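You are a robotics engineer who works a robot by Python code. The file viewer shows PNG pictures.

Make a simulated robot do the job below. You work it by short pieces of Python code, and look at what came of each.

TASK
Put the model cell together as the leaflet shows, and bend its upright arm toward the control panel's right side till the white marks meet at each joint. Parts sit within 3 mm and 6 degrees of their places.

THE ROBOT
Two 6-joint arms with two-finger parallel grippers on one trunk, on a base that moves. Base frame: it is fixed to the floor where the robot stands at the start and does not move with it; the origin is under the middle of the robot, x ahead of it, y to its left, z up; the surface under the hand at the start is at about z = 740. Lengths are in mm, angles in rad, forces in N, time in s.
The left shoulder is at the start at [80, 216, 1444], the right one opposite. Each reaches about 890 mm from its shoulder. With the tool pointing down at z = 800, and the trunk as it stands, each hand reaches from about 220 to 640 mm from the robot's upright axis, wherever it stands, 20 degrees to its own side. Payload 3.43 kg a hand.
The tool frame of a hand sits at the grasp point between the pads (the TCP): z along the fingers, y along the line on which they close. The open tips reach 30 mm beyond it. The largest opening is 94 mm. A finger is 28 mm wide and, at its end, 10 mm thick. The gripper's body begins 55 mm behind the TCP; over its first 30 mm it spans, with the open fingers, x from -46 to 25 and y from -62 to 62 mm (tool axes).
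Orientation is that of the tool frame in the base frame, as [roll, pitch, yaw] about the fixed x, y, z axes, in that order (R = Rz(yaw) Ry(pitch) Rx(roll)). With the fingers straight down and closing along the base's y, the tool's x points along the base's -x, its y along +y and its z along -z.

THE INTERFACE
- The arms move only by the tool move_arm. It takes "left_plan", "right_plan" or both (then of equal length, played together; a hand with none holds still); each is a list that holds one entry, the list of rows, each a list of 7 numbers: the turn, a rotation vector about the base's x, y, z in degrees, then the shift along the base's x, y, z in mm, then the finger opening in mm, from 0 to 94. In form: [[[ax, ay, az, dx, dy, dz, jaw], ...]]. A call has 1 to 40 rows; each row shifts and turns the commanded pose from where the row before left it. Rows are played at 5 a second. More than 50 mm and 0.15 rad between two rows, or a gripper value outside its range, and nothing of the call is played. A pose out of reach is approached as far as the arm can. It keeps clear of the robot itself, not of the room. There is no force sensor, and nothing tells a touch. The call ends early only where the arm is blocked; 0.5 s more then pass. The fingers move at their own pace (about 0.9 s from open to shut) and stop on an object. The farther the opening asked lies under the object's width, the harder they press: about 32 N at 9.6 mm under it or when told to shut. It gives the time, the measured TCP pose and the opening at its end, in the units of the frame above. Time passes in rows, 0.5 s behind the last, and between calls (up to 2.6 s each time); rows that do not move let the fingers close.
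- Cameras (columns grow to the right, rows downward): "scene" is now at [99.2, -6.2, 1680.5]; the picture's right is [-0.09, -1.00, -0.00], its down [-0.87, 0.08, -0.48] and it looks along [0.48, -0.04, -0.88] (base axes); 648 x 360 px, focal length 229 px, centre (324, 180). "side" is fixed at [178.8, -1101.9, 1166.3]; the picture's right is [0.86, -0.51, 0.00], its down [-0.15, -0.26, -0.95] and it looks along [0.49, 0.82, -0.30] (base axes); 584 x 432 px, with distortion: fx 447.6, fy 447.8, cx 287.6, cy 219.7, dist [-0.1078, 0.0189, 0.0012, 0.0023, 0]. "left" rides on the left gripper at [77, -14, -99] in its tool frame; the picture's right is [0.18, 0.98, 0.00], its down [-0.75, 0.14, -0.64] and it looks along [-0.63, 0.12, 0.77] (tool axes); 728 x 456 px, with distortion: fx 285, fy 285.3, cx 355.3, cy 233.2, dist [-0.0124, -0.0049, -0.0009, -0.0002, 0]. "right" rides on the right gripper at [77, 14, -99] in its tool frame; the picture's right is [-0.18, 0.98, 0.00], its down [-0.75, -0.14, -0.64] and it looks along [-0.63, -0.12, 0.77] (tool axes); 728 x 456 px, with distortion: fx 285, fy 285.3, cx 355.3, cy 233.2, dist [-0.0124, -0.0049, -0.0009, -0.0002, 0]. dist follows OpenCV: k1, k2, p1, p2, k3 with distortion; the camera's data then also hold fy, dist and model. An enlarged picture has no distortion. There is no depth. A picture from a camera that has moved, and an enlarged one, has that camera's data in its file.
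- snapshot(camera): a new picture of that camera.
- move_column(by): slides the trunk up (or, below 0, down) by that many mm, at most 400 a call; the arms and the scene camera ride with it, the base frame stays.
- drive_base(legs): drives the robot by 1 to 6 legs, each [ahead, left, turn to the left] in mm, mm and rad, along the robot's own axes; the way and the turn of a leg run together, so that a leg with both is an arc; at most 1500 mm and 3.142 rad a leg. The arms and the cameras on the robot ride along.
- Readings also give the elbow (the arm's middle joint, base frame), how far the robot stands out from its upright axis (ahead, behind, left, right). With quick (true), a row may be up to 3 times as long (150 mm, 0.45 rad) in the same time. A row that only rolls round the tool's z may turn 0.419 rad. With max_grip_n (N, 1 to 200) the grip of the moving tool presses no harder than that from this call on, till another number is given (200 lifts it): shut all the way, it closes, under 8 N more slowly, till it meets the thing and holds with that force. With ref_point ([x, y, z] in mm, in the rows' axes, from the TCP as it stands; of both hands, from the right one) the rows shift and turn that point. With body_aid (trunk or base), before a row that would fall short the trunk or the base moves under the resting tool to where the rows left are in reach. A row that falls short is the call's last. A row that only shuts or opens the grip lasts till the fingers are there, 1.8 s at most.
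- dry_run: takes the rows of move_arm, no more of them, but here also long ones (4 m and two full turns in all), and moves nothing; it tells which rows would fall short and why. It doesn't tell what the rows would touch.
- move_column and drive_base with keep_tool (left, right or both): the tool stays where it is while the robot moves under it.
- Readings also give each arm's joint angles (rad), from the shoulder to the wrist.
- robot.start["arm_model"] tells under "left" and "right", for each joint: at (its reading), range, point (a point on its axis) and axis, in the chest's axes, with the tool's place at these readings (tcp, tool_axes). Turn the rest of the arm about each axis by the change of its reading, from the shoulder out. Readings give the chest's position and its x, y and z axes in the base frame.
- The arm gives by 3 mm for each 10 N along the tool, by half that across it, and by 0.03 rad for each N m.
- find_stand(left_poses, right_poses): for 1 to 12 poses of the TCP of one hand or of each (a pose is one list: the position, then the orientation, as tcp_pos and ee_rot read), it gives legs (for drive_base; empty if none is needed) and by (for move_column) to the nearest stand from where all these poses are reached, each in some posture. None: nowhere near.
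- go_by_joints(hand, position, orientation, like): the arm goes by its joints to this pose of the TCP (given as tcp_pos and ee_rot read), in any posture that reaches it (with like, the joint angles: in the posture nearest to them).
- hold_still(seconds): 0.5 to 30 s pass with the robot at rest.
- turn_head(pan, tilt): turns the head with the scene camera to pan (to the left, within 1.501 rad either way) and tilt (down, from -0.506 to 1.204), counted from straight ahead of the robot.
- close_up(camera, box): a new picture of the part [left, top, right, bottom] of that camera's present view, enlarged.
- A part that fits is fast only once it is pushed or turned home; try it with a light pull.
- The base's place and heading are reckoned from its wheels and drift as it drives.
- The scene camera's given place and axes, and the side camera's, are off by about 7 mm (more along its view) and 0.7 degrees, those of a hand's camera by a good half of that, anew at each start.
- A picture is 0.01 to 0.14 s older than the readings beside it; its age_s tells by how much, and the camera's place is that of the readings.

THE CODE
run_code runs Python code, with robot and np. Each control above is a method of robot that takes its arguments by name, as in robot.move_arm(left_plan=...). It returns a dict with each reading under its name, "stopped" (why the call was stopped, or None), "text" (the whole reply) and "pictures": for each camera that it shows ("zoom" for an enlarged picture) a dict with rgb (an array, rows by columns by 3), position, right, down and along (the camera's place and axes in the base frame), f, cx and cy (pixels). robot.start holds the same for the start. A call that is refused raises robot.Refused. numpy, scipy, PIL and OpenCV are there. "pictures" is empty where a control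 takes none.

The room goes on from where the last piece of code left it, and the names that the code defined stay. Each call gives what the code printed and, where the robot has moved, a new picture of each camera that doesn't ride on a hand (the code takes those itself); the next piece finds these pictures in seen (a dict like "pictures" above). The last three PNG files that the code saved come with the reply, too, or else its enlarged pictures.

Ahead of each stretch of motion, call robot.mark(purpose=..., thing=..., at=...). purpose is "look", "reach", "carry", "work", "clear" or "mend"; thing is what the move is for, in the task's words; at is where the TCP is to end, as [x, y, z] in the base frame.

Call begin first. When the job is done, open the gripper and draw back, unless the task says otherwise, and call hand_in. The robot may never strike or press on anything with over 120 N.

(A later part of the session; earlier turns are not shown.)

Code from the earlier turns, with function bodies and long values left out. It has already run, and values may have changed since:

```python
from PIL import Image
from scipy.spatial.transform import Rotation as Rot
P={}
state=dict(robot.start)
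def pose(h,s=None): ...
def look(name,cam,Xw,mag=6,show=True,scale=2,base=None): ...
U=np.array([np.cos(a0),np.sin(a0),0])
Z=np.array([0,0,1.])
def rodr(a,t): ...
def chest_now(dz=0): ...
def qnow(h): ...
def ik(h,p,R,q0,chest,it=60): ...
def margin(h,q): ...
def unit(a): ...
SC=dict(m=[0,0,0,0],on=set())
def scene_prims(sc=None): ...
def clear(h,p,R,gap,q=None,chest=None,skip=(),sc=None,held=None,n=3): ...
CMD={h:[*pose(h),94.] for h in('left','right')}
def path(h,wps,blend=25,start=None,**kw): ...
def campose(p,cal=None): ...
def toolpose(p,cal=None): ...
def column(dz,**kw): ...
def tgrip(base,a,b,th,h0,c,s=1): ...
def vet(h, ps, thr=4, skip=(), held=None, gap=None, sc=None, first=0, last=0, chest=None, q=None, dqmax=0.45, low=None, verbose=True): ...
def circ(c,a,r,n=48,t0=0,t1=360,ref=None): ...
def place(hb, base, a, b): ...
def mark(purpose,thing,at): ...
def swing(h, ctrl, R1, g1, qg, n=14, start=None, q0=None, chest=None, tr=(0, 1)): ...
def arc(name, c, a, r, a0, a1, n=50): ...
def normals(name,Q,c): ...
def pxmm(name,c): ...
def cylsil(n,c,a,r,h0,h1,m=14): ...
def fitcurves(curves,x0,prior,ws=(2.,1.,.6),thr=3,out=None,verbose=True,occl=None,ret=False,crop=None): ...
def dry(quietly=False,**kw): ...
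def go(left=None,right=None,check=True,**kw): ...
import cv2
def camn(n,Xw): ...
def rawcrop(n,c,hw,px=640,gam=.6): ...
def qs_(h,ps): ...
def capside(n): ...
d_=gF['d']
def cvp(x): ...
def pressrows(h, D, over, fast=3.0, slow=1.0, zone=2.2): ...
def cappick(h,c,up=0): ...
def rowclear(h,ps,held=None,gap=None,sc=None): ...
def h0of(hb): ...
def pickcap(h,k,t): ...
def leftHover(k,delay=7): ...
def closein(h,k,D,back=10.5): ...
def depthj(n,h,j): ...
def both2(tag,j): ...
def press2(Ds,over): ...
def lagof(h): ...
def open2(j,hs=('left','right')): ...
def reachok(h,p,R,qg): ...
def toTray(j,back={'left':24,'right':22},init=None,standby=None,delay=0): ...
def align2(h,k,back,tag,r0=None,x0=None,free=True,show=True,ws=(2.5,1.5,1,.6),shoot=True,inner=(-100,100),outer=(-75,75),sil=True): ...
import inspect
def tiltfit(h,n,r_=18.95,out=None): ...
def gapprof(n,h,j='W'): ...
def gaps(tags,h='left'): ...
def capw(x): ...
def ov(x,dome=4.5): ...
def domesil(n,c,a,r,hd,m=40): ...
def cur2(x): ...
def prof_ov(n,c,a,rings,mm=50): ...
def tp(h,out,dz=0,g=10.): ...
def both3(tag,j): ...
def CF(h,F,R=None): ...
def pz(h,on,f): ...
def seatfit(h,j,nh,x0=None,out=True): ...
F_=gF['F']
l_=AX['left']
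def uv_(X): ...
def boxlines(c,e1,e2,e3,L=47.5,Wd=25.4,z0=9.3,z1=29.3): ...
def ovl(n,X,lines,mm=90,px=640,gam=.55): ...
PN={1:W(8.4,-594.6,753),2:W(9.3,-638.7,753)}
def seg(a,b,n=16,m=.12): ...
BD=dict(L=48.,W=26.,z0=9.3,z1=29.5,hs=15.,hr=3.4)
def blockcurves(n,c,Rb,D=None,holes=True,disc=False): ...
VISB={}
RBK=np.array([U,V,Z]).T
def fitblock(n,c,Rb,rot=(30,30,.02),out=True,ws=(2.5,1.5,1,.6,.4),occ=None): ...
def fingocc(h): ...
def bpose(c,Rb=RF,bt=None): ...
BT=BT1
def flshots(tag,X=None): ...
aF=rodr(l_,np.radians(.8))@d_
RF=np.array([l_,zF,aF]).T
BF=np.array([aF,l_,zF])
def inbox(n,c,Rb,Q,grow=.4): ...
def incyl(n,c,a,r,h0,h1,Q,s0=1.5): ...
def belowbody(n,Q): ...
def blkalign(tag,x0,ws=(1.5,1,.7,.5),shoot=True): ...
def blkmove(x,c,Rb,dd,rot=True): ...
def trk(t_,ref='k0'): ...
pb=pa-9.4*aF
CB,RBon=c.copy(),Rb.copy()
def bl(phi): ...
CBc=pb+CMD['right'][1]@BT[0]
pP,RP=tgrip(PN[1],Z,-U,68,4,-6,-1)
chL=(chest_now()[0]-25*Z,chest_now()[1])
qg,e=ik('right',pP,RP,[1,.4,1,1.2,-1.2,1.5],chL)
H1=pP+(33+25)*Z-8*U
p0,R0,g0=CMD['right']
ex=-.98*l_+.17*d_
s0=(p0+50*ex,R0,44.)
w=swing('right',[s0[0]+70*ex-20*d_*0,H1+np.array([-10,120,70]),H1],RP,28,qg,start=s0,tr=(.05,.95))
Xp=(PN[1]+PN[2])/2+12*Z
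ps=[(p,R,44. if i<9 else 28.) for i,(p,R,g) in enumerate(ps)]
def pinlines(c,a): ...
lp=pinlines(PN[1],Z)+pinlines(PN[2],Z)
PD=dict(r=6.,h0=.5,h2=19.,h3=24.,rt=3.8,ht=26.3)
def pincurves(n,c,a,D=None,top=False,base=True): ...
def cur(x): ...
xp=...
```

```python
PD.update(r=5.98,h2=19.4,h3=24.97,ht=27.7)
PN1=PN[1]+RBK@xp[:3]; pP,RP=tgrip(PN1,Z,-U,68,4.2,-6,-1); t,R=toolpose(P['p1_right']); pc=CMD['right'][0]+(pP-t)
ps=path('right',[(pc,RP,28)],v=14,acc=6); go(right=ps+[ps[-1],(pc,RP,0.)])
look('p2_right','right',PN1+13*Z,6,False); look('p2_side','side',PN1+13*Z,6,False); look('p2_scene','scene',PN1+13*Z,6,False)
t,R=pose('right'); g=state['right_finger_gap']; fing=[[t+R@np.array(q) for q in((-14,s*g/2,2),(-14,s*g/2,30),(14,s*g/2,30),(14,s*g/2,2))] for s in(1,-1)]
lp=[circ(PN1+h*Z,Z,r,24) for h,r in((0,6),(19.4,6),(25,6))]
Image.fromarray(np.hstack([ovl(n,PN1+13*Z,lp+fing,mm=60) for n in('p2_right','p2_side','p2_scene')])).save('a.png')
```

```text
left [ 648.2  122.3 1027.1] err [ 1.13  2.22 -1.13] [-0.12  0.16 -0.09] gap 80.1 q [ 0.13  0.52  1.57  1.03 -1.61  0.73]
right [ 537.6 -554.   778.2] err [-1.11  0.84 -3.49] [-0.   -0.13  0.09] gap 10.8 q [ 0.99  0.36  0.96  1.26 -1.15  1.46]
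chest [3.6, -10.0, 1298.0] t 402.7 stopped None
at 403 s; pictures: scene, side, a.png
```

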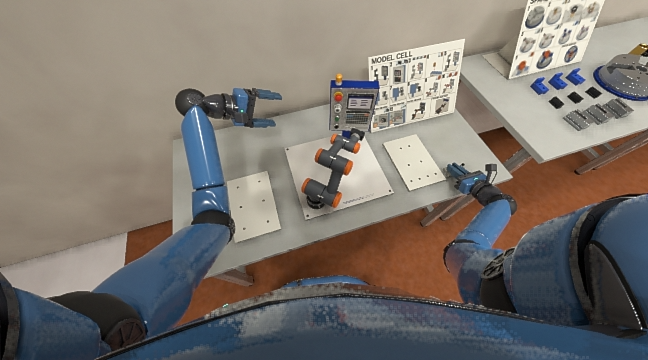

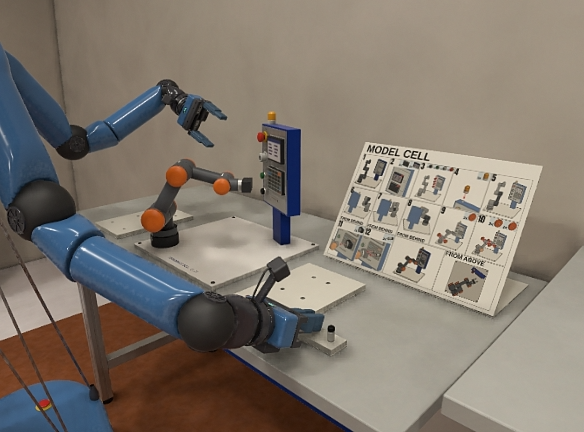

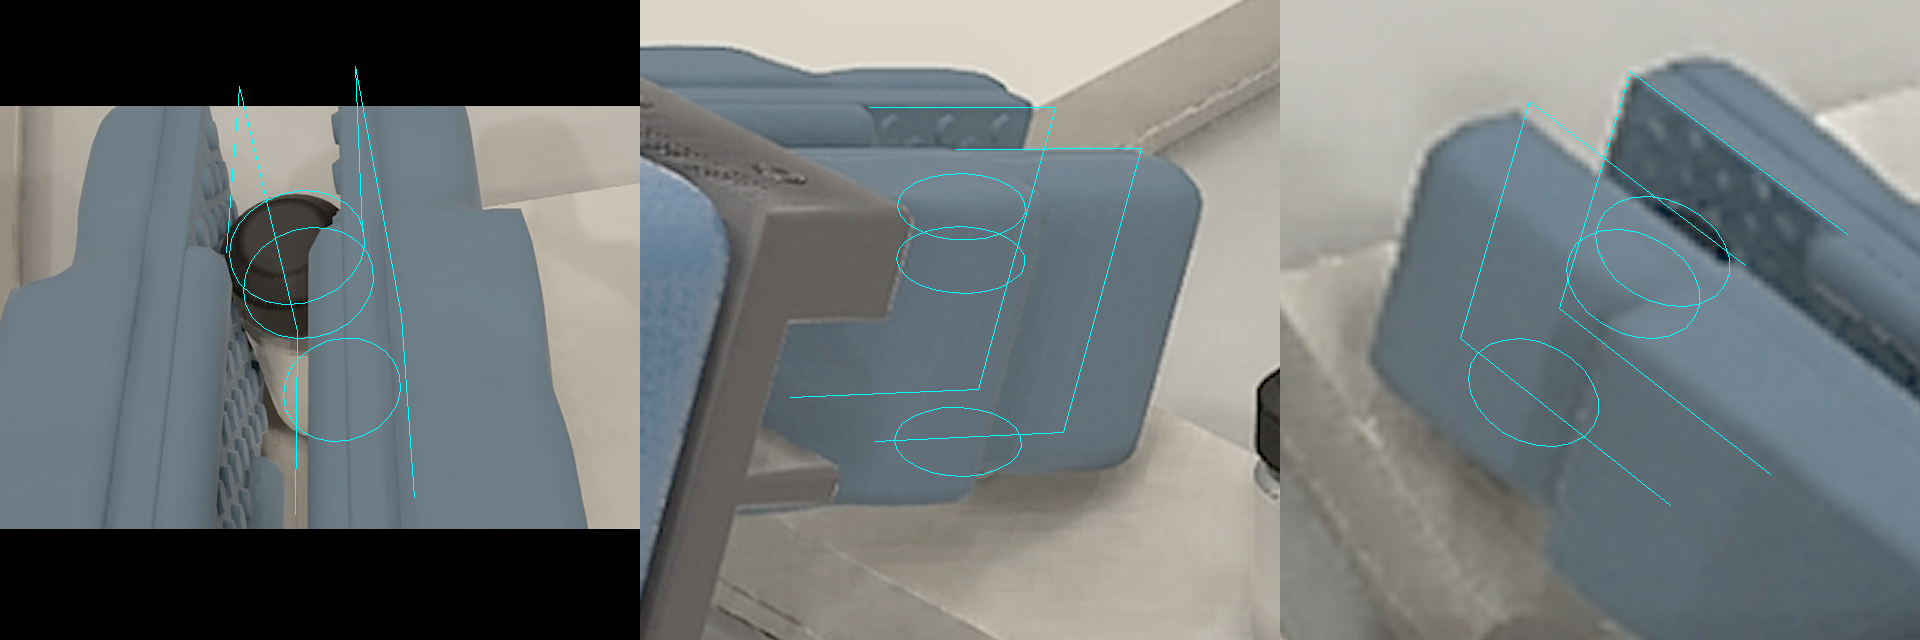

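```python
def fingocc(h):
    def f(cu):
        n=cu[0]; t,R=toolpose(P[n]); g=P[n]['state'][h+'_finger_gap']; cp=campose(P[n])[0]; ok=np.ones(len(cu[1]),bool); v=cp-cu[1]; v=v/np.linalg.norm(v,axis=1)[:,None]
        for s in np.arange(3,110,.7):
            q=(cu[1]+s*v-t)@R; y=np.abs(q[:,1]); x=np.abs(q[:,0])
            ok&=~(((x<14.5)&(q[:,2]<30.5)&(y>g/2+.3)&(y<g/2+np.where(q[:,2]<13,16,12)))|((x<16.5)&(x>11)&(q[:,2]<13.5)&(y>g/2-2.9)&(y<g/2+16)))
        return ok
    return f
def fitpin(n,c,a,tilt=30,out=True,ws=(1.5,1,.6,.4),pw=(.02,.02,.02)):
    t,R=toolpose(P[n]); ct,at=R.T@(c-t),R.T@a; e=unit(np.cross([0,1,0],at))
    f=lambda x:(ct+x[:3],rodr([0,1,0],np.radians(x[3]))@rodr(e,np.radians(x[4]))@at)
    x=fitcurves(lambda x:pincurves(n,t+R@f(x)[0],R@f(x)[1]),np.zeros(5),lambda x:np.r_[x[:3]*np.array(pw),(ct[1]+x[1])*.5,x[3]*tilt,x[4]*.3],ws=ws,thr=1.5,occl=fingocc('right'),out=[n] if out else None)
    o=f(x); print('pin in tool',o[0].round(2),o[1].round(3),'finger margin',round((np.array([-13.7,0,30])-o[0])@o[1],2)); return o
PT=fitpin('p2_right',PN1,Z); PT0=PT
p,R,g=CMD['right']; mark('carry','pin',F_+60*d_+15*l_)
```

```text
fit [-2.56 -1.76  4.11 -0.   -0.41] n [0, 13, 0, 4, 5, 0, 7] med res 0.033
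pin in tool [-20.75  -0.86  28.58] [ 0.93  0.01 -0.37] finger margin 6.01
at 403 s; pictures: f_p2_right.png
```

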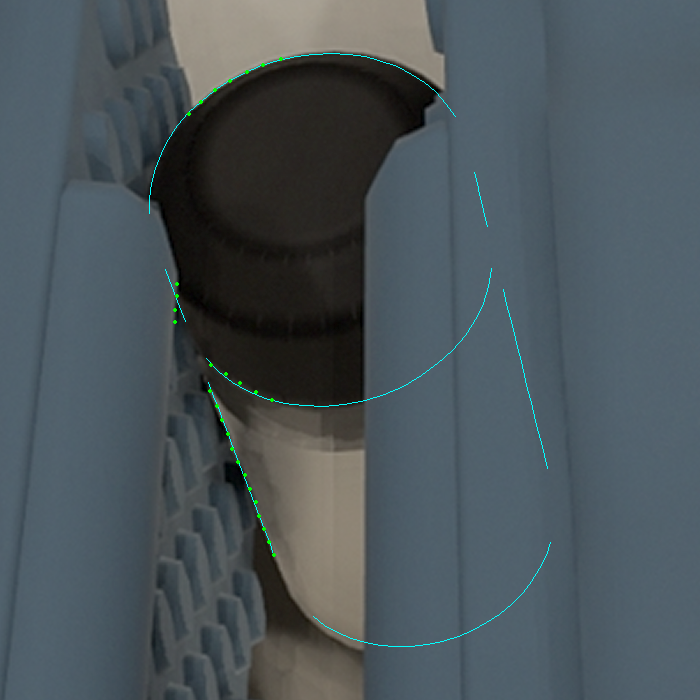

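```python
def notblue(cu,inset=.5):
    n,Q,c=cu[:3]; uv,nr=normals(n,Q,c); k=pxmm(n,c); im=cv2.GaussianBlur(P[n]['rgb'].astype(np.float32),(0,0),1.5); bl_=(im[...,2]-im[...,0])/(im.mean(2)+10)>.12
    def at(q): q=(q/P[n]['scale']).round().astype(int); ins=(q[:,0]>=0)&(q[:,0]<bl_.shape[1])&(q[:,1]>=0)&(q[:,1]<bl_.shape[0]); return ~ins|bl_[q[:,1].clip(0,bl_.shape[0]-1),q[:,0].clip(0,bl_.shape[1]-1)]
    tg=nr[:,::-1]*[1,-1]; a,b=at(uv+nr*inset*k),at(uv-nr*inset*k)
    return ~(a&b)&~((a|b)&(at(uv+tg*inset*k)&at(uv-tg*inset*k))&False)
def fitpin(n,c,a,tilt=30,out=True,ws=(1.2,.8,.5,.35),rw=1.):
    t,R=toolpose(P[n]); ct,at=R.T@(c-t),R.T@a; e=unit(np.cross([0,1,0],at)); v=unit(ct+15*at-R.T@(campose(P[n])[0]-t))
    f=lambda x:(ct+x[:3],rodr([0,1,0],np.radians(x[3]))@rodr(e,np.radians(x[4]))@at)
    def cur(x):
        o=pincurves(n,t+R@f(x)[0],R@f(x)[1]); i=0 if (o[0][1][0]-t)@R[:,1]<0 else 1
        return [o[i]]+o[4:]
    x=fitcurves(cur,np.zeros(5),lambda x:np.r_[x[:3]@v*rw,x[3]*tilt,x[4]*.3],ws=ws,thr=1.5,occl=lambda cu:notblue(cu,.15)&notblue(cu,.6),out=[n] if out else None)
    o=f(x); print('pin in tool',o[0].round(2),o[1].round(3),'finger margin',round((np.array([-13.7,0,30])-o[0])@o[1],2)); return o
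t,R=toolpose(P['p2_right']); c0=PN1-R[:,1]*((PN1-t)@R[:,1]); PT=fitpin('p2_right',c0,Z); PT0=PT
```

```text
fit [-0.12 -0.02 -0.    0.   -0.09] n [14, 7, 4, 22] med res 0.042
pin in tool [-18.31  -0.02  24.46] [ 0.93  0.   -0.37] finger margin 2.2
at 403 s; pictures: f_p2_right.png
```

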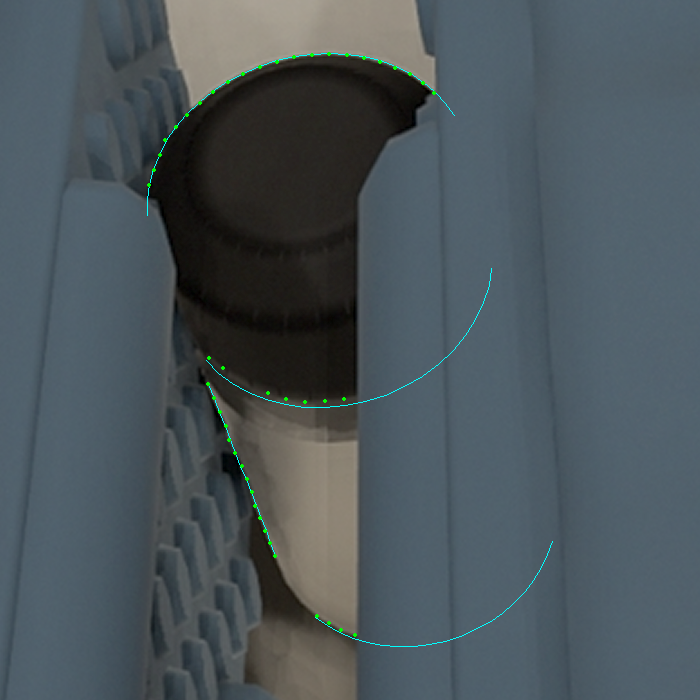

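```python
HOc={'L':CBc+29.5*aF+15*l_,'R':CBc+29.5*aF-15*l_}
def pinheld(pt): return np.vstack([circ(pt[0]+pt[1]*h,pt[1],r,10) for h,r in((-9,3),(0,6),(14,6),(27,6))])
def pincarry(k,back):
    global heldP
    heldP=pinheld(PT); ph,Rh=place(PT,HOc[k]+14*aF-back*l_,aF,-l_); qg,e=ik('right',ph,Rh,[.4,.7,.6,1.5,-1.75,2.8],chest_now()); print(qg.round(2),e)
    p0,R0,g0=CMD['right']; s0=(p0+16*Z,R0,0.)
    w=swing('right',[s0[0]+110*Z+np.array([-5,10,0]),ph-130*l_+15*d_-10*Z,ph],Rh,0.,qg,start=s0,tr=(.04,.9))
    ps=[(p0+3*Z,R0,0.),(p0+9*Z,R0,0.)]+path('right',[s0]+w,start=(p0+9*Z,R0,0.),v=42,acc=9,blend=8,v0=9)
    vet('right',ps,thr=5,first=3,low=-12,held=heldP,gap=11); rowclear('right',ps,heldP,11); print(qs_('right',ps).round(2)[::3]); print([(p-p0).round(1).tolist() for p,R,g in ps[:5]]); return ps
SC['on']|={'pin1'}; print([k for k in scene_prims() if 'pin' in k])
ps=pincarry('L',62); print(dry(right=ps))
```

```text
['pin2']
[ 0.44  0.75  0.48  1.49 -1.8   2.8 ] 0.00017938268683792558
right 20 rows; ik err 0.0 margin 0.15 min|j6| 1.15 max dq 0.14 q end [ 0.44  0.75  0.48  1.49 -1.8   2.8 ] [(-2.5, 0, ('held', 'ptray')), (8.5, 0, ('fing', 'ptray')), (9.5, 0, ('held', 'table')), (18.9, 0, ('fing', 'pin2'))]
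right -2h:ptray 4h:ptray 17h:ptray 35h:ptray 48h:ptray 63h:btray 70b:pin2 72b:pin2 78b:pin2 89b:ptray 91b:btray 92b:btray 93b:btray 94b:btray 95b:btray 90f:panel 69f:panel 46h:block 29h:block 21h:block
[[ 0.99  0.36  0.98  1.25 -1.15  1.48]
 [ 0.99  0.34  1.12  1.21 -1.25  1.66]
 [ 0.97  0.4   1.11  1.25 -1.48  1.97]
 [ 0.88  0.45  1.07  1.33 -1.66  2.29]
 [ 0.75  0.51  0.96  1.4  -1.77  2.57]
 [ 0.58  0.64  0.7   1.46 -1.84  2.76]
 [ 0.45  0.75  0.47  1.49 -1.82  2.79]]
[[0.0, 0.0, 3.0], [0.0, 0.0, 9.0], [-0.1, 1.3, 22.2], [-0.1, 6.0, 40.3], [0.7, 12.2, 52.7]]
every row is in reach
True
at 403 s; pictures: scene, side
```

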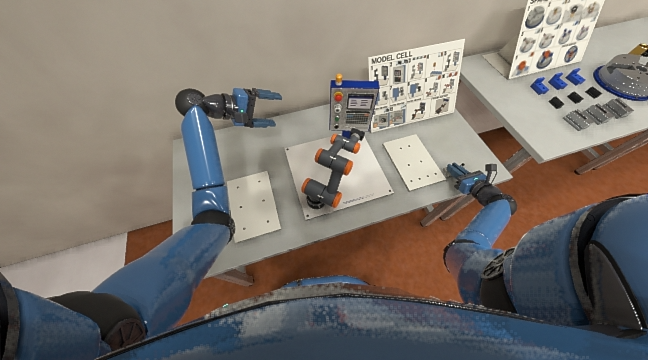

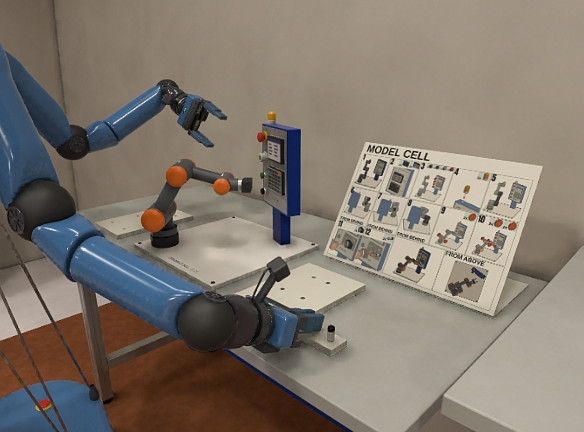

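```python
go(right=ps+[ps[-1]])
t,R=pose('right'); cp_=t+R@PT[0]; Xb=CB+29.5*aF
look('q0_pin','right',cp_+13*aF,6,False); look('q0_right','right',Xb,4,False); look('q0_scene','scene',Xb-22*l_+8*aF,6,False); look('q0_side','side',Xb+10*aF-30*l_,6,False)
t,R=toolpose(P['q0_pin']); PT1=fitpin('q0_pin',t+R@PT[0],R@PT[1],tilt=.1,out=False)
cp_=t+R@PT[0]; ap=R@PT[1]; lp=[circ(cp_+h*ap,ap,r,24) for h,r in((-8,3),(0,3),(0,6),(25,6))]; lb=boxlines(CB,*RBon.T)
Image.fromarray(np.hstack([ovl('q0_right',Xb,lb+lp,mm=90),ovl('q0_scene',Xb-22*l_+8*aF,lb+lp,mm=120),ovl('q0_side',Xb+10*aF-30*l_,lb+lp,mm=120)])).save('a.png')
```

```text
left [ 648.4  122.1 1026.9] err [ 1.33  2.02 -1.33] [-0.12  0.16 -0.09] gap 80.1 q [ 0.13  0.52  1.57  1.03 -1.61  0.73]
right [ 632.7 -241.8  913. ] err [-3.62  1.92 -3.07] [ 0.29  0.13 -0.05] gap 10.8 q [ 0.44  0.72  0.52  1.5  -1.8   2.81]
chest [2.3, -11.3, 1297.5] t 407.3 stopped None
fit [ 0.11 -0.02  0.07  1.12 -0.19] n [5, 0, 4, 23] med res 0.09
pin in tool [-18.2   -0.04  24.54] [ 0.92  0.01 -0.39] finger margin 1.99
at 407 s; pictures: scene, side, a.png
```

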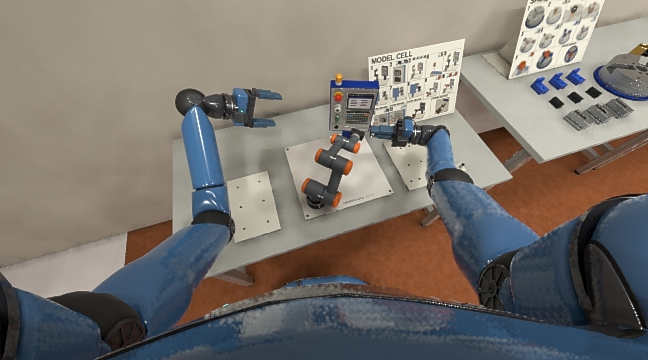

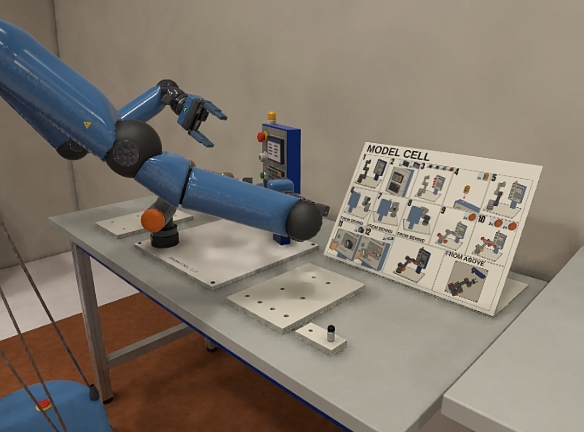

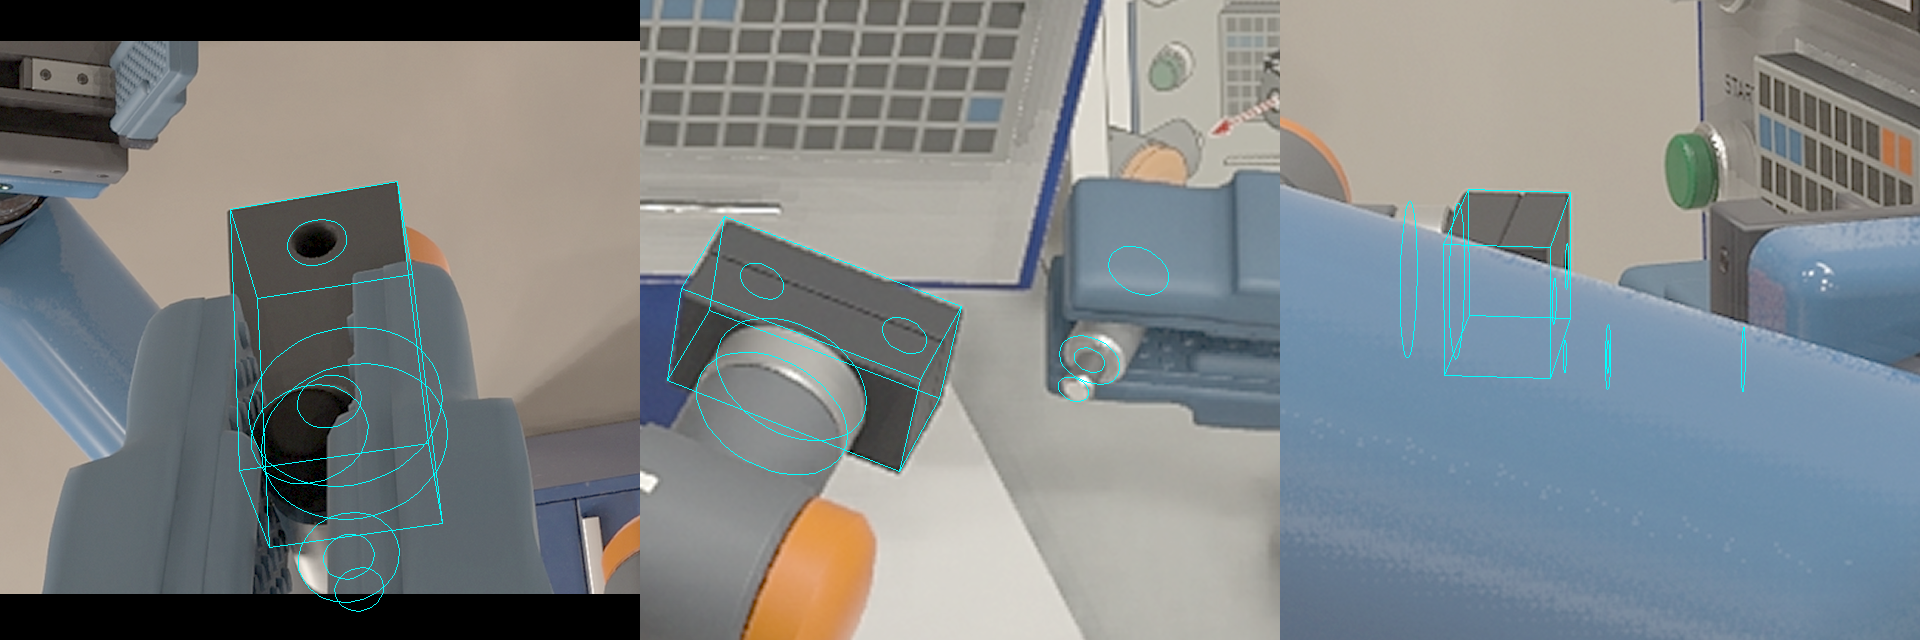

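```python
def scblock(ns,c,Rb):
    e1,e2,e3=Rb.T; hx,hy=BD['L']/2,BD['W']/2; C=lambda a,b,z:c+a*hx*e1+b*hy*e2+(BD['z1'] if z else BD['z0'])*e3; mid=c+20*e3
    E=[((1,1,1),(-1,1,1),22),((1,1,0),(1,1,1),10),((1,1,0),(1,-1,0),10),((-1,1,1),(-1,-1,1),10),((-1,-1,1),(-1,-1,0),10),((-1,1,0),(-1,-1,0),10),((1,1,0),(-1,1,0),22)]
    return [(ns,seg(C(*a),C(*b),n),mid,'any',1) for a,b,n in E]
Image.fromarray(np.hstack([ovl('q0_scene',cp_,[],mm=36,px=640,gam=.8),ovl('q0_pin',cp_+13*ap,[],mm=36,px=640,gam=.5),rawcrop('p2_right',camn('q0_pin',cp_+13*ap),.11,640)])).save('a.png')
print(RBon.T@BF.T)
```

```text
[[-0.01  1.   -0.  ]
 [ 0.01  0.    1.  ]
 [ 1.    0.01 -0.01]]
at 407 s; pictures: a.png
```

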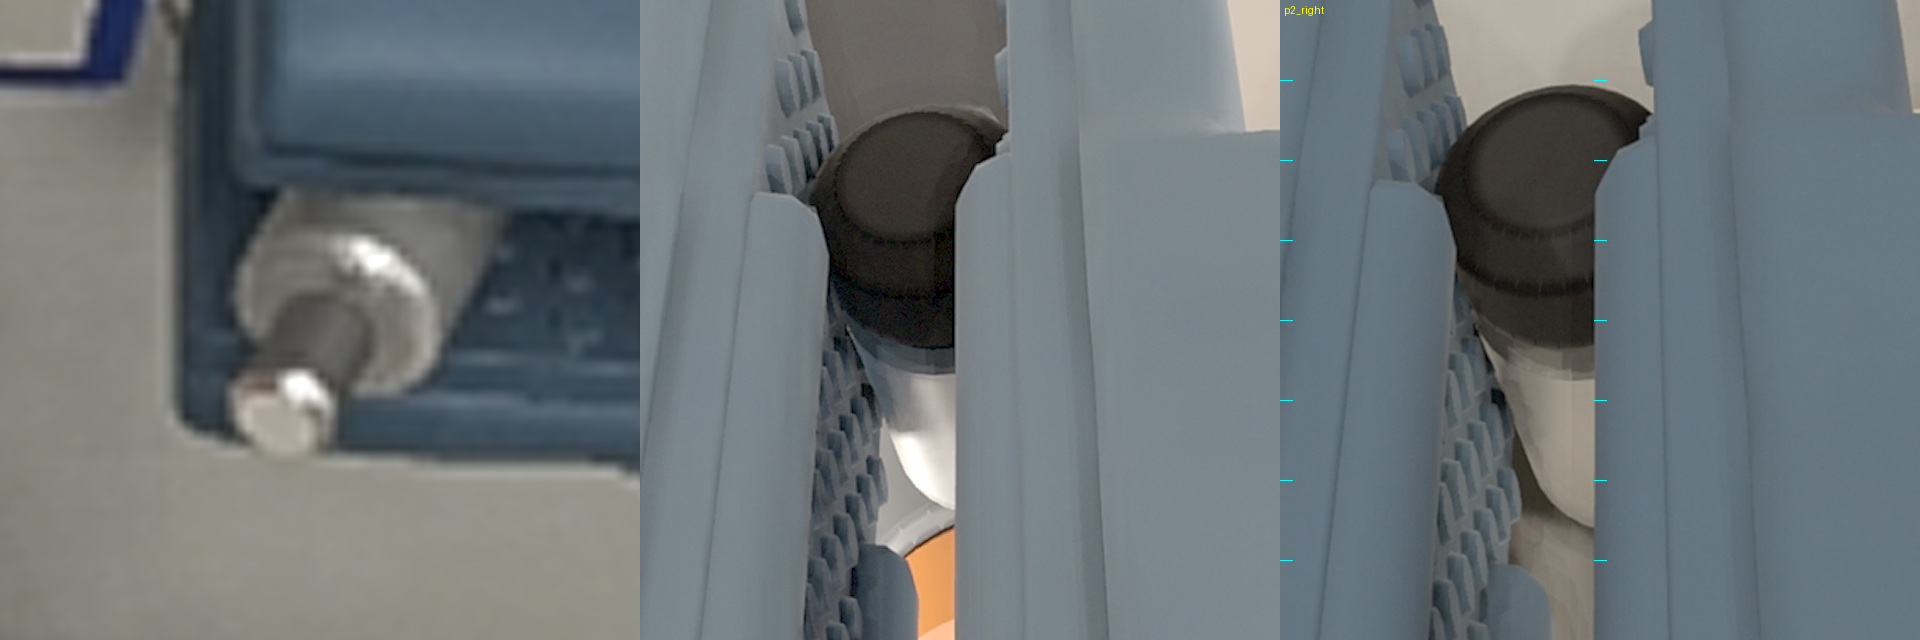

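```python
cn=camn('q0_pin',cp_+13*ap)
Image.fromarray(np.hstack([rawcrop('q0_pin',cn,.11,640),rawcrop('p2_right',cn,.11,640)])).save('a.png')
def pinalign(tag,k,x0,ws=(1.5,1,.7,.5),hide=True,extra=None):
    # x: shoulder from the hole's mouth (d,l,z), scene offset, pin along the hand camera's ray, pin tilt, peg length
    nh,ns=tag+'_right',tag+'_scene'; t,R=toolpose(P[nh]); c0=t+R@PT[0]; a0=R@PT[1]; v=unit(c0+20*a0-campose(P[nh])[0]); VISB.pop(nh,None); sg=15 if k=='L' else -15
    def geo(x):
        a=rodr(R[:,1],np.radians(x[7]))@a0; c=c0+20*a0+x[6]*v-20*a; Rb=Rot.from_rotvec(np.radians(x[9:12])).as_matrix()@RF
        return c,a,c-x[:3]@BF-Rb@np.array([sg,0,BD['z1']]),Rb,x[3:6]
    def cur(x):
        c,a,cb,Rb,so=geo(x); cs=c+so
        o=[cu+('h',) for cu in blockcurves(nh,cb,Rb)]
        if extra: o+=extra(nh,ns,cb,Rb,so)
        o+=[cu+('b',) for cu in scblock(ns,cb+so,Rb)]
        o+=[(ns,Q,cs+3*a,'any',1,'p') for Q in cylsil(ns,cs,a,6.,1,8,10)]+[(ns,arc(ns,cs+.3*a,a,5.85,95,265,20),cs,'any',.7,'p')]
        o+=[(ns,Q,cs-4*a,'any',.7,'p') for Q in cylsil(ns,cs,a,3.,-1,-x[8]+1,8)]+[(ns,arc(ns,cs-(x[8]-.4)*a,a,2.8,100,260,12),cs-x[8]*a,'any',.7,'p')]
        return o
    x=np.array(x0,float)
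    for rep_ in(0,1):
        c,a,cb,Rb,so=geo(x); vis=[]; ts,Rs=toolpose(P[nh]); cam=campose(P[ns])[0]
        for cu in cur(x):
            n,Q,kk=cu[0],cu[1],cu[5]; ok=np.ones(len(Q),bool)
            if n==nh: ok&=incyl(n,c,a,6.5,-.5,28,Q)&notblue(cu,.15)&notblue(cu,.7)&belowbody(n,Q)&fingsolid(n,Q,ts,Rs,campose(P[nh])[0])
            else:
                ok&=fingsolid(n,Q-so,ts,Rs,cam-so,.8)
                if kk=='p': ok&=inbox(n,cb+so,Rb,Q,.8)
            vis.append(ok)
        it=iter(vis)
        x=fitcurves(lambda x:[cu[:5] for cu in cur(x)],x,lambda x:np.r_[x[3:6]*.03,(x[6]-PRI[0])*PRI[3],(x[7]-PRI[1])*PRI[4],(x[8]-PRI[2])*PRI[5],(x[9:12]-RPRI)*.4],ws=ws[2*rep_:],thr=1.,occl=lambda cu:next(it),out=[nh,ns] if rep_ else None,verbose=rep_)
    c,a,cb,Rb,so=geo(x); print('shoulder from the hole d,l,z',x[:3].round(2),'peg tip',(x[:3]-x[8]*BF@a).round(2),'axis off (deg, about d,l,z)',(BF@np.degrees(np.cross(Rb[:,2],a))).round(2)); return x,c,a,cb,Rb
def fingsolid(n,Q,t,R,cp,m=0.):
    g=P[n]['state']['right_finger_gap']; ok=np.ones(len(Q),bool); v=cp-Q; v=v/np.linalg.norm(v,axis=1)[:,None]
    for s in np.arange(1,120,.7):
        q=(Q+s*v-t)@R; y=np.abs(q[:,1]); x=np.abs(q[:,0])
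        ok&=~((x<14+m)&(q[:,2]<30+m)&(y>g/2+1.2-m)&(y<g/2+np.where(q[:,2]<13,14,10)+m))
    return ok
PRI=[0,0,8,.15,.2,.05]; RPRI=np.zeros(3)
t,R=toolpose(P['q0_right']); D0=BF@(t+R@PT[0]-(CB+29.5*aF+15*l_))
xq,c,a,cb,Rb=pinalign('q0','L',np.r_[D0,0,0,0,0,0,8.5,0,0,0])
```

```text
fit [ 14.18 -61.89  -3.02   0.49  -0.24  -1.55  -1.56   1.55   7.97  -0.88  -1.13   0.29] n [7, 14, 8, 0, 0, 0, 21, 0, 21, 10, 10, 10, 10, 8, 21, 10, 6, 19, 6, 5, 12] med res 0.079
shoulder from the hole d,l,z [ 14.18 -61.89  -3.02] peg tip [  6.21 -61.67  -2.99] axis off (deg, about d,l,z) [ 0.04  1.63 -1.81]
at 407 s; pictures: a.png, f_q0_right.png
```

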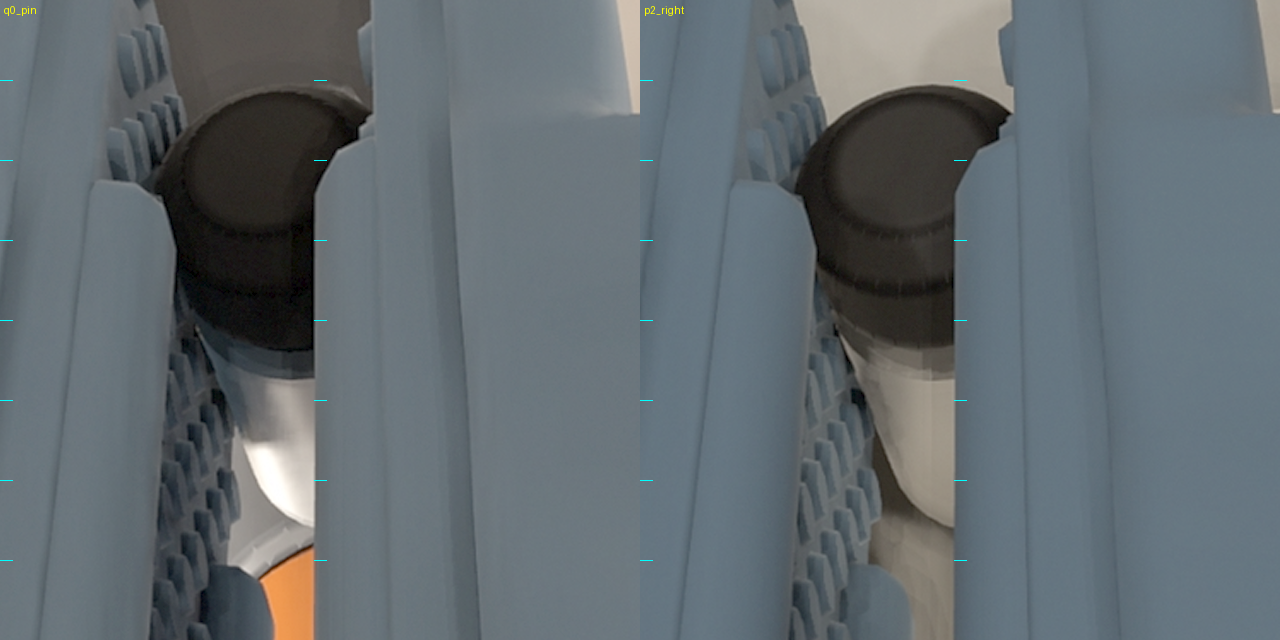

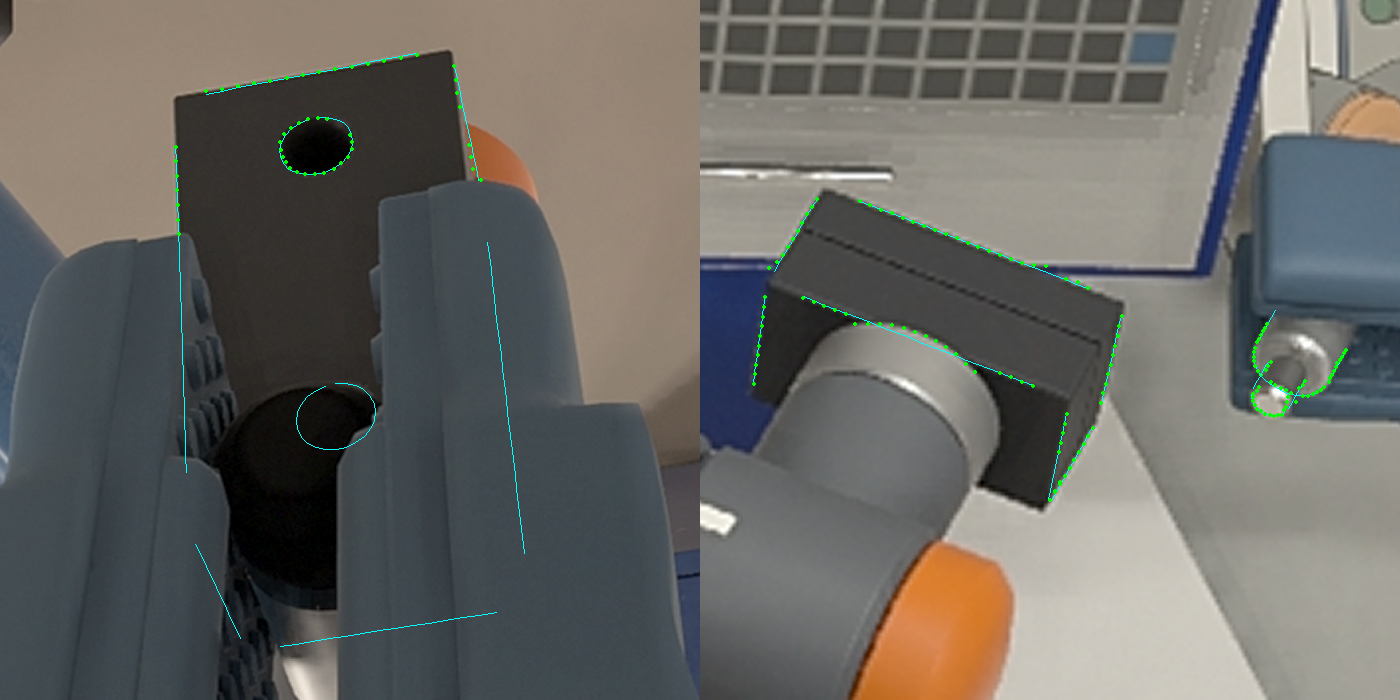

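```python
src=inspect.getsource(pinalign).replace('(x[9:12]-RPRI)*.4','(x[9:12]-RPRI)*RW'); exec(src); RW=5.
for PRI in([0,0,8,5,5,.05],[0,0,8,.1,5,.05]):
    xq,c,a,cb,Rb=pinalign('q0','L',np.r_[xq[:6],0,0,8,0,0,0])
```

```text
fit [ 13.27 -61.89  -2.85   0.73  -0.81  -1.94  -0.     0.     7.04  -0.    -0.     0.01] n [7, 14, 6, 0, 0, 0, 21, 0, 21, 10, 10, 10, 10, 9, 20, 10, 7, 20, 6, 4, 12] med res 0.082
shoulder from the hole d,l,z [ 13.27 -61.89  -2.85] peg tip [  6.23 -61.9   -2.82] axis off (deg, about d,l,z) [-0.    0.2   0.03]
fit [ 14.09 -61.92  -2.88   0.19   1.7   -1.66  -3.29   0.     7.85  -0.    -0.     0.01] n [7, 14, 8, 0, 0, 0, 20, 0, 21, 10, 10, 10, 10, 9, 20, 10, 5, 19, 5, 5, 12] med res 0.086
shoulder from the hole d,l,z [ 14.09 -61.92  -2.88] peg tip [  6.24 -61.93  -2.85] axis off (deg, about d,l,z) [-0.    0.2   0.02]
at 407 s; pictures: f_q0_right.png
```

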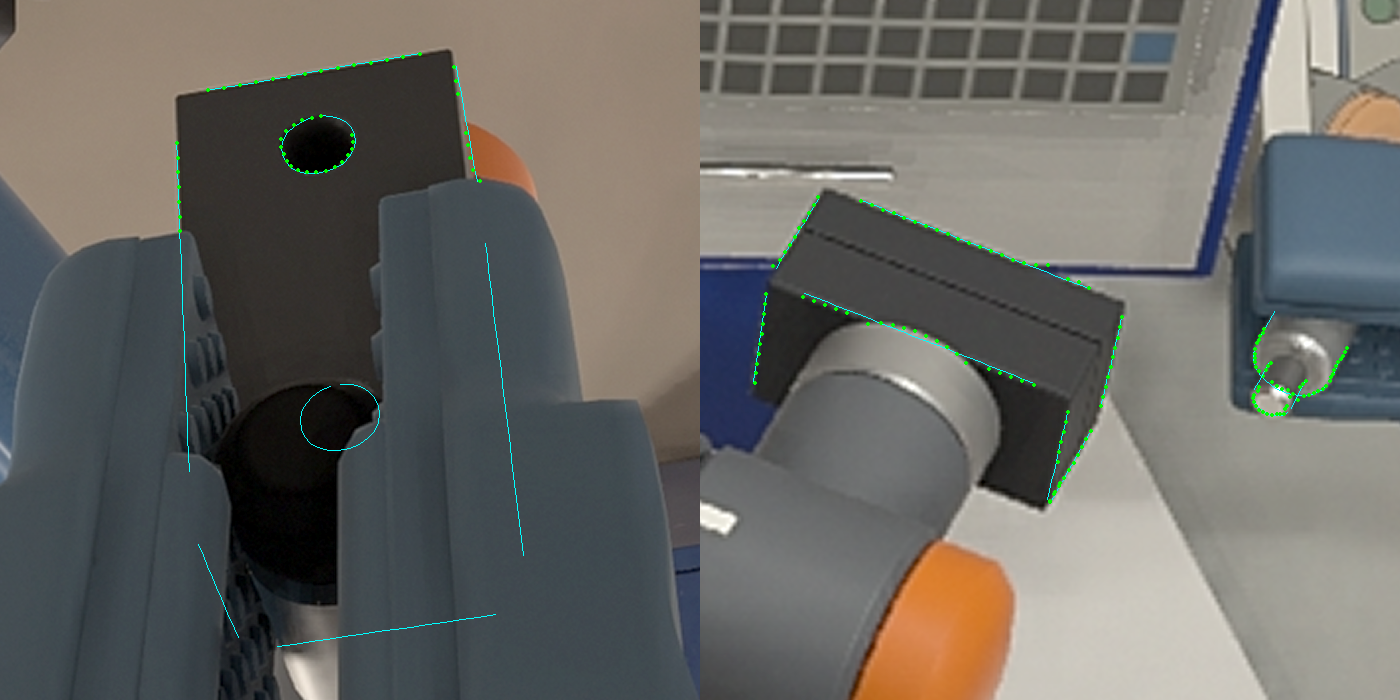

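```python
p,R,g=CMD['right']; tg=(p+np.array([-3.2,61.9,2.85])@BF,R,g)
ps=path('right',[tg],v=16,acc=5); rowclear('right',ps,heldP,11); print(qs_('right',ps).round(2)[[0,-1]])
go(right=ps+[tg,tg])
def pinshots(tag,k):
    Xh=CB+29.5*aF+(15 if k=='L' else -15)*l_; look(tag+'_right','right',CB+29.5*aF+(-8 if k=='L' else 12)*l_,4.5,False); look(tag+'_scene','scene',CB+22*aF,6,False); look(tag+'_side','side',CB+40*aF,6,False)
pinshots('q1','L'); PRI=[0,0,7.5,5,5,.3]
xq1,c,a,cb,Rb=pinalign('q1','L',np.r_[10.5,0,0,xq[3:6]*0+[.7,-.8,-1.9],0,0,7.5,0,0,0],ws=(2,1.2,.7,.5))
Image.fromarray(np.hstack([ovl('q1_right',CB+29.5*aF-5*l_,[],mm=70,gam=.4),ovl('q1_scene',CB+33*aF+10*l_,[],mm=60,gam=.7),ovl('q1_side',CB+40*aF,[],mm=100)])).save('a.png')
```

```text
right 17h:block 10h:block 8h:block 7h:block 6h:block 6h:block 6h:block
[[ 0.43  0.75  0.47  1.49 -1.79  2.8 ]
 [ 0.33  0.87  0.24  1.52 -1.69  2.69]]
left [ 648.4  122.2 1026.9] err [ 1.33  2.12 -1.33] [-0.12  0.16 -0.09] gap 80.1 q [ 0.13  0.52  1.57  1.03 -1.61  0.73]
right [ 663.9 -187.7  915. ] err [-2.06  1.59 -3.96] [ 0.23  0.14 -0.05] gap 10.8 q [ 0.33  0.82  0.33  1.52 -1.69  2.73]
chest [2.3, -11.3, 1297.5] t 409.2 stopped None
fit [ 9.03  0.76 -1.39 -0.02  0.04 -2.73 -0.   -0.    7.5  -0.   -0.   -0.  ] n [0, 0, 0, 0, 0, 0, 0, 0, 12, 10, 10, 10, 10, 7, 20, 4, 5, 0, 0, 0, 0] med res 0.082
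shoulder from the hole d,l,z [ 9.03  0.76 -1.39] peg tip [ 1.53  0.77 -1.38] axis off (deg, about d,l,z) [ 0.    0.12 -0.  ]
at 409 s; pictures: scene, side, f_q1_right.png, a.png
```

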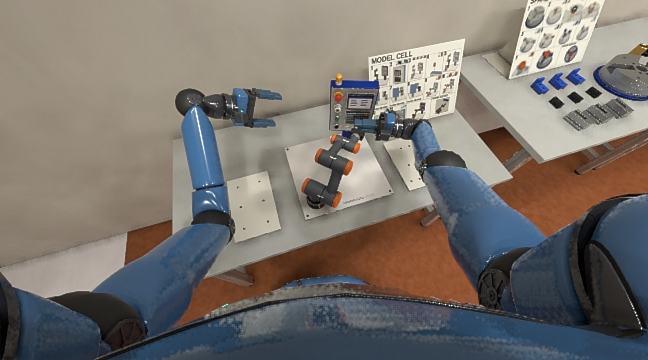

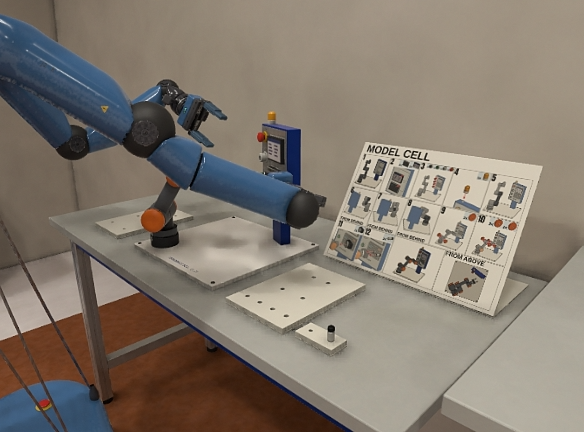

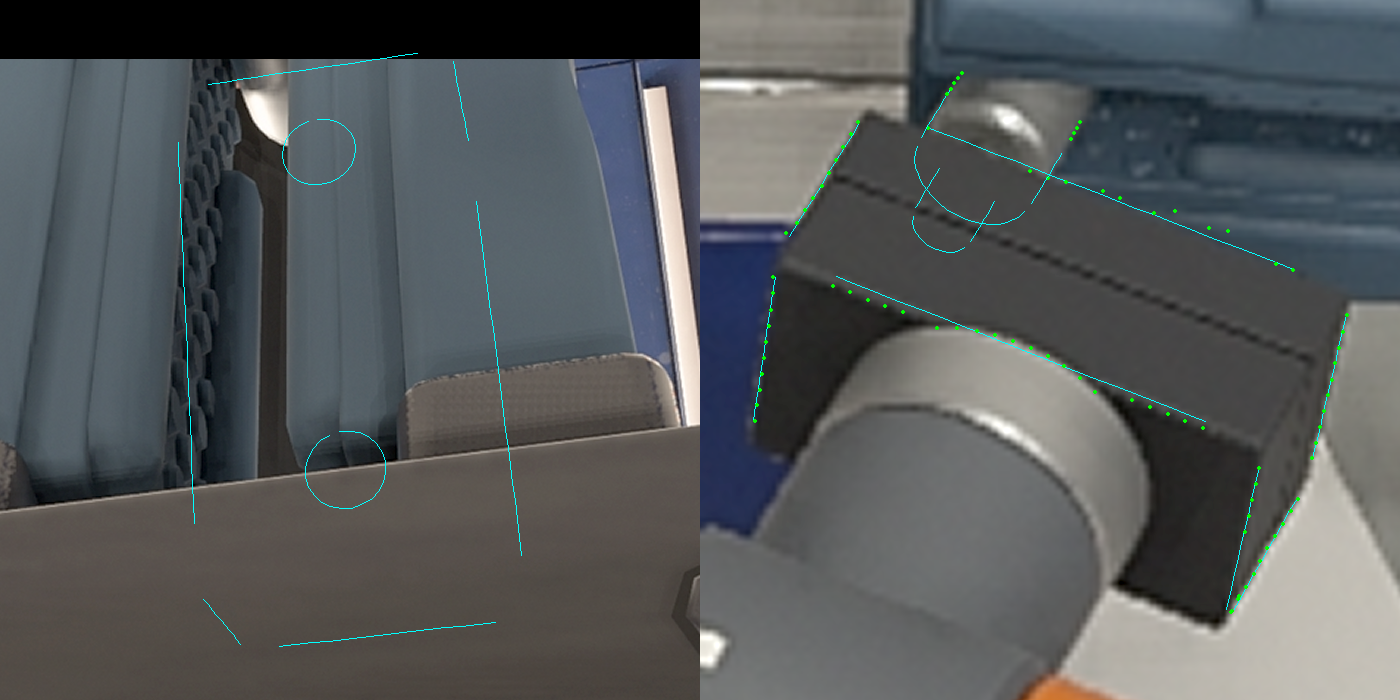

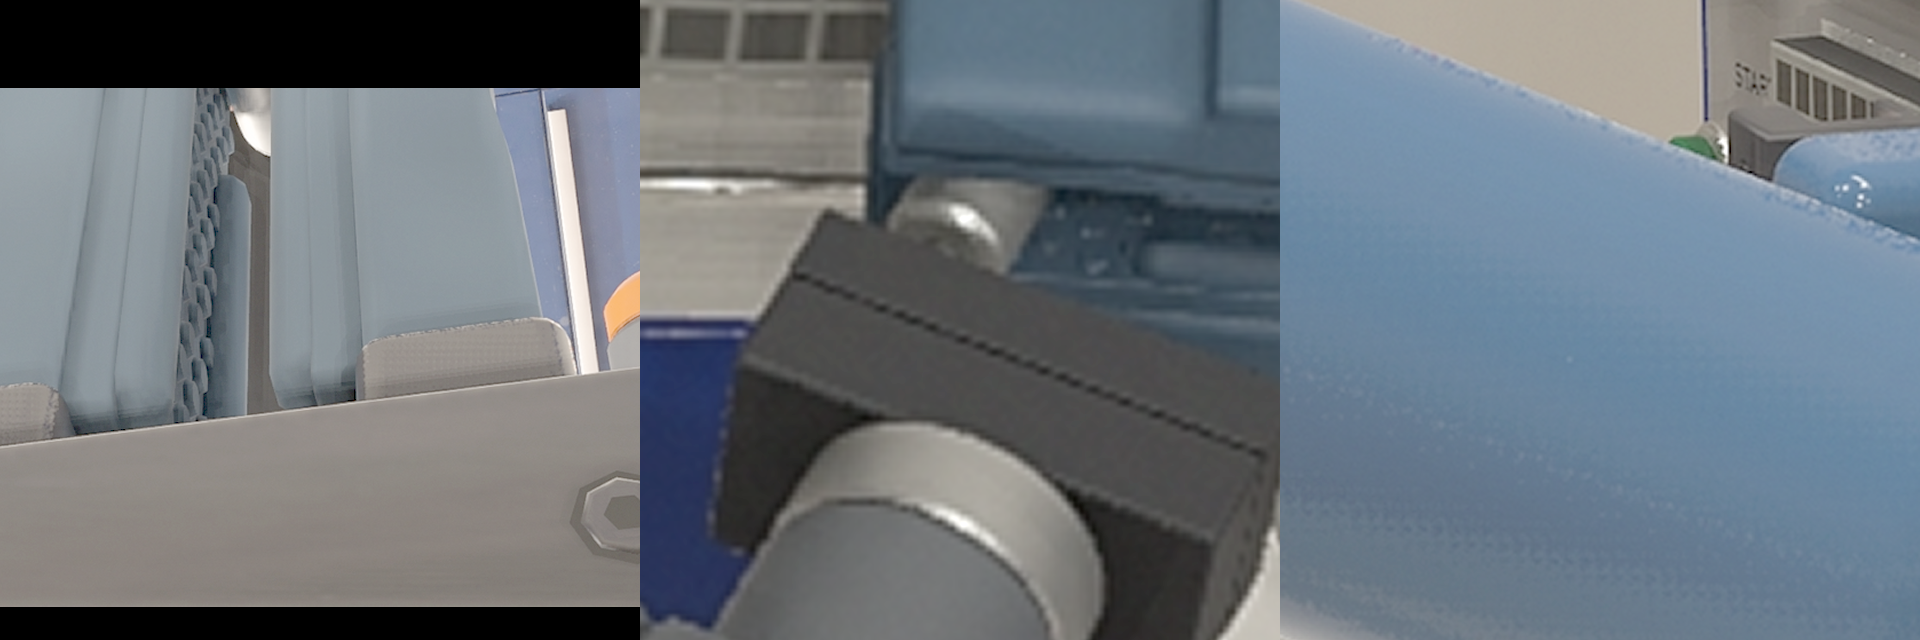

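```python
pr=scene_prims(); tL,RL=pose('left'); cL,RcL=campose(P['k0_Lfull']); t0_,R0_=toolpose(P['k0_Lfull']); camT=R0_.T@(cL-t0_); camR=R0_.T@RcL
print(camT.round(1),camR.round(2))
def los(a,b,skip=()):
    Q=a+np.outer(np.linspace(.08,1,150),b-a); return min((round(float(f(Q).min()),1),k) for k,f in pr.items() if k not in skip)
XL=F_+(31+7)*d_+15*l_-2*Z; XR=XL-30*l_
for dz in(0,60,110):
    print(dz,[(dd,los(XL,F_+dd*d_+330*l_+dz*Z,('block','mpeg','mfl')),los(XR,F_+dd*d_+330*l_+dz*Z,('block','mpeg','mfl'))) for dd in(0,-40,-80,-120)])
print(BF@(tL-F_),RL.round(2),qnow('left'))
```

```text
[ 69.7 -16.  -95. ] [[ 0.19 -0.75 -0.63]
 [ 0.98  0.14  0.12]
 [-0.   -0.64  0.77]]
0 [(0, (16.0, 'bgrn'), (18.4, 'bgrn')), (-40, (26.2, 'bgrn'), (31.1, 'bgrn')), (-80, (31.2, 'mwr'), (23.5, 'mwr')), (-120, (23.6, 'mwr'), (13.7, 'mwr'))]
60 [(0, (18.8, 'bgrn'), (22.7, 'bgrn')), (-40, (27.8, 'bgrn'), (33.7, 'bgrn')), (-80, (32.3, 'mwr'), (25.9, 'mwr')), (-120, (24.9, 'mwr'), (16.5, 'mwr'))]
110 [(0, (15.8, 'bsil'), (16.0, 'bsil')), (-40, (25.7, 'bsil'), (29.0, 'bsil')), (-80, (34.9, 'bsil'), (31.4, 'mwr')), (-120, (28.2, 'mwr'), (23.1, 'mwr'))]
[-107.93  256.83  104.35] [[-0.87 -0.34  0.35]
 [-0.46  0.36 -0.81]
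 [ 0.15 -0.87 -0.47]] [ 0.13  0.52  1.57  1.03 -1.61  0.73]
at 409 s; pictures: none, as the robot has not moved
```

```python
qL0=qnow('left'); ch=chest_now(); res=[]
for cpos in((-10,330,100),(-20,360,110),(-30,330,110),(-20,390,120)):
    C=F_+np.array(cpos)@np.array([d_,l_,Z]); v=unit(XL-C)
    for uu,vv in((355,70),(355,130),(355,190),(250,70),(460,70),(520,120),(190,90),(570,150),(140,130)):
        vt=camR@unit(np.array([(uu-355)/285,(vv-233)/285,1]))
        for roll in np.arange(-90,91,10):
            w=np.cross(RL@vt,v); R1=Rot.from_rotvec(unit(w)*np.arcsin(np.linalg.norm(w))).as_matrix()@RL; R1=rodr(v,np.radians(roll))@R1; p1=C-R1@camT
            q,e=ik('left',p1,R1,qL0,ch,15)
            if e<.5 and margin('left',q).min()>.12: res.append((round(float(np.linalg.norm(p1-tL)+300*Rot.from_matrix(R1@RL.T).magnitude())),cpos,(uu,vv),roll,p1,R1,q))
res.sort(key=lambda a:a[0])
for r in res[:10]: print(r[:4],(BF@(r[4]-F_)).round(0),r[6].round(2),round(np.degrees(Rot.from_matrix(r[5]@RL.T).magnitude())),clear('left',r[4],r[5],80,r[6],ch,(),SC,n=1))
```

```text
(624, (-30, 330, 110), (570, 150), np.int64(-70)) [ 14. 269.  18.] [ 0.04  0.81  0.64  1.29 -1.17  1.72] 91 [(93.4, 'fing', 'panel')]
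(631, (-30, 330, 110), (520, 120), np.int64(-80)) [ -6. 260.  17.] [ 0.05  0.85  0.61  1.21 -1.34  1.84] 95 [(97.2, 'fing', 'panel')]
(633, (-30, 330, 110), (460, 70), np.int64(-90)) [-32. 251.  21.] [ 0.07  1.05  0.24  1.16 -1.51  1.76] 99 [(115.6, 'fing', 'panel')]
(655, (-30, 330, 110), (570, 150), np.int64(-80)) [  3. 268.  14.] [ 0.03  0.74  0.83  1.11 -1.21  2.02] 98 [(96.0, 'fing', 'panel')]
(665, (-30, 330, 110), (520, 120), np.int64(-90)) [-17. 258.  17.] [ 0.05  0.79  0.79  1.09 -1.38  2.12] 103 [(99.0, 'fing', 'panel')]
(668, (-20, 360, 110), (570, 150), np.int64(-80)) [  8. 294.  15.] [ 0.07  0.93  0.48  1.17 -1.22  1.87] 99 [(107.8, 'body', 'wall')]
(676, (-20, 360, 110), (520, 120), np.int64(-90)) [-11. 284.  19.] [ 0.08  1.05  0.27  1.14 -1.35  1.88] 104 [(110.4, 'cam', 'wall')]
(677, (-10, 330, 100), (570, 150), np.int64(-80)) [ 16. 264.   5.] [ 0.02  0.87  0.56  1.15 -1.2   1.92] 99 [(87.2, 'fing', 'panel')]
(686, (-10, 330, 100), (520, 120), np.int64(-90)) [ -3. 254.   9.] [ 0.03  0.95  0.45  1.12 -1.36  1.98] 104 [(90.1, 'fing', 'panel')]
(686, (-30, 330, 110), (570, 150), np.int64(-90)) [ -9. 267.  11.] [ 0.02  0.71  0.95  0.97 -1.28  2.27] 105 [(98.3, 'fing', 'panel')]
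at 409 s; pictures: none, as the robot has not moved
```

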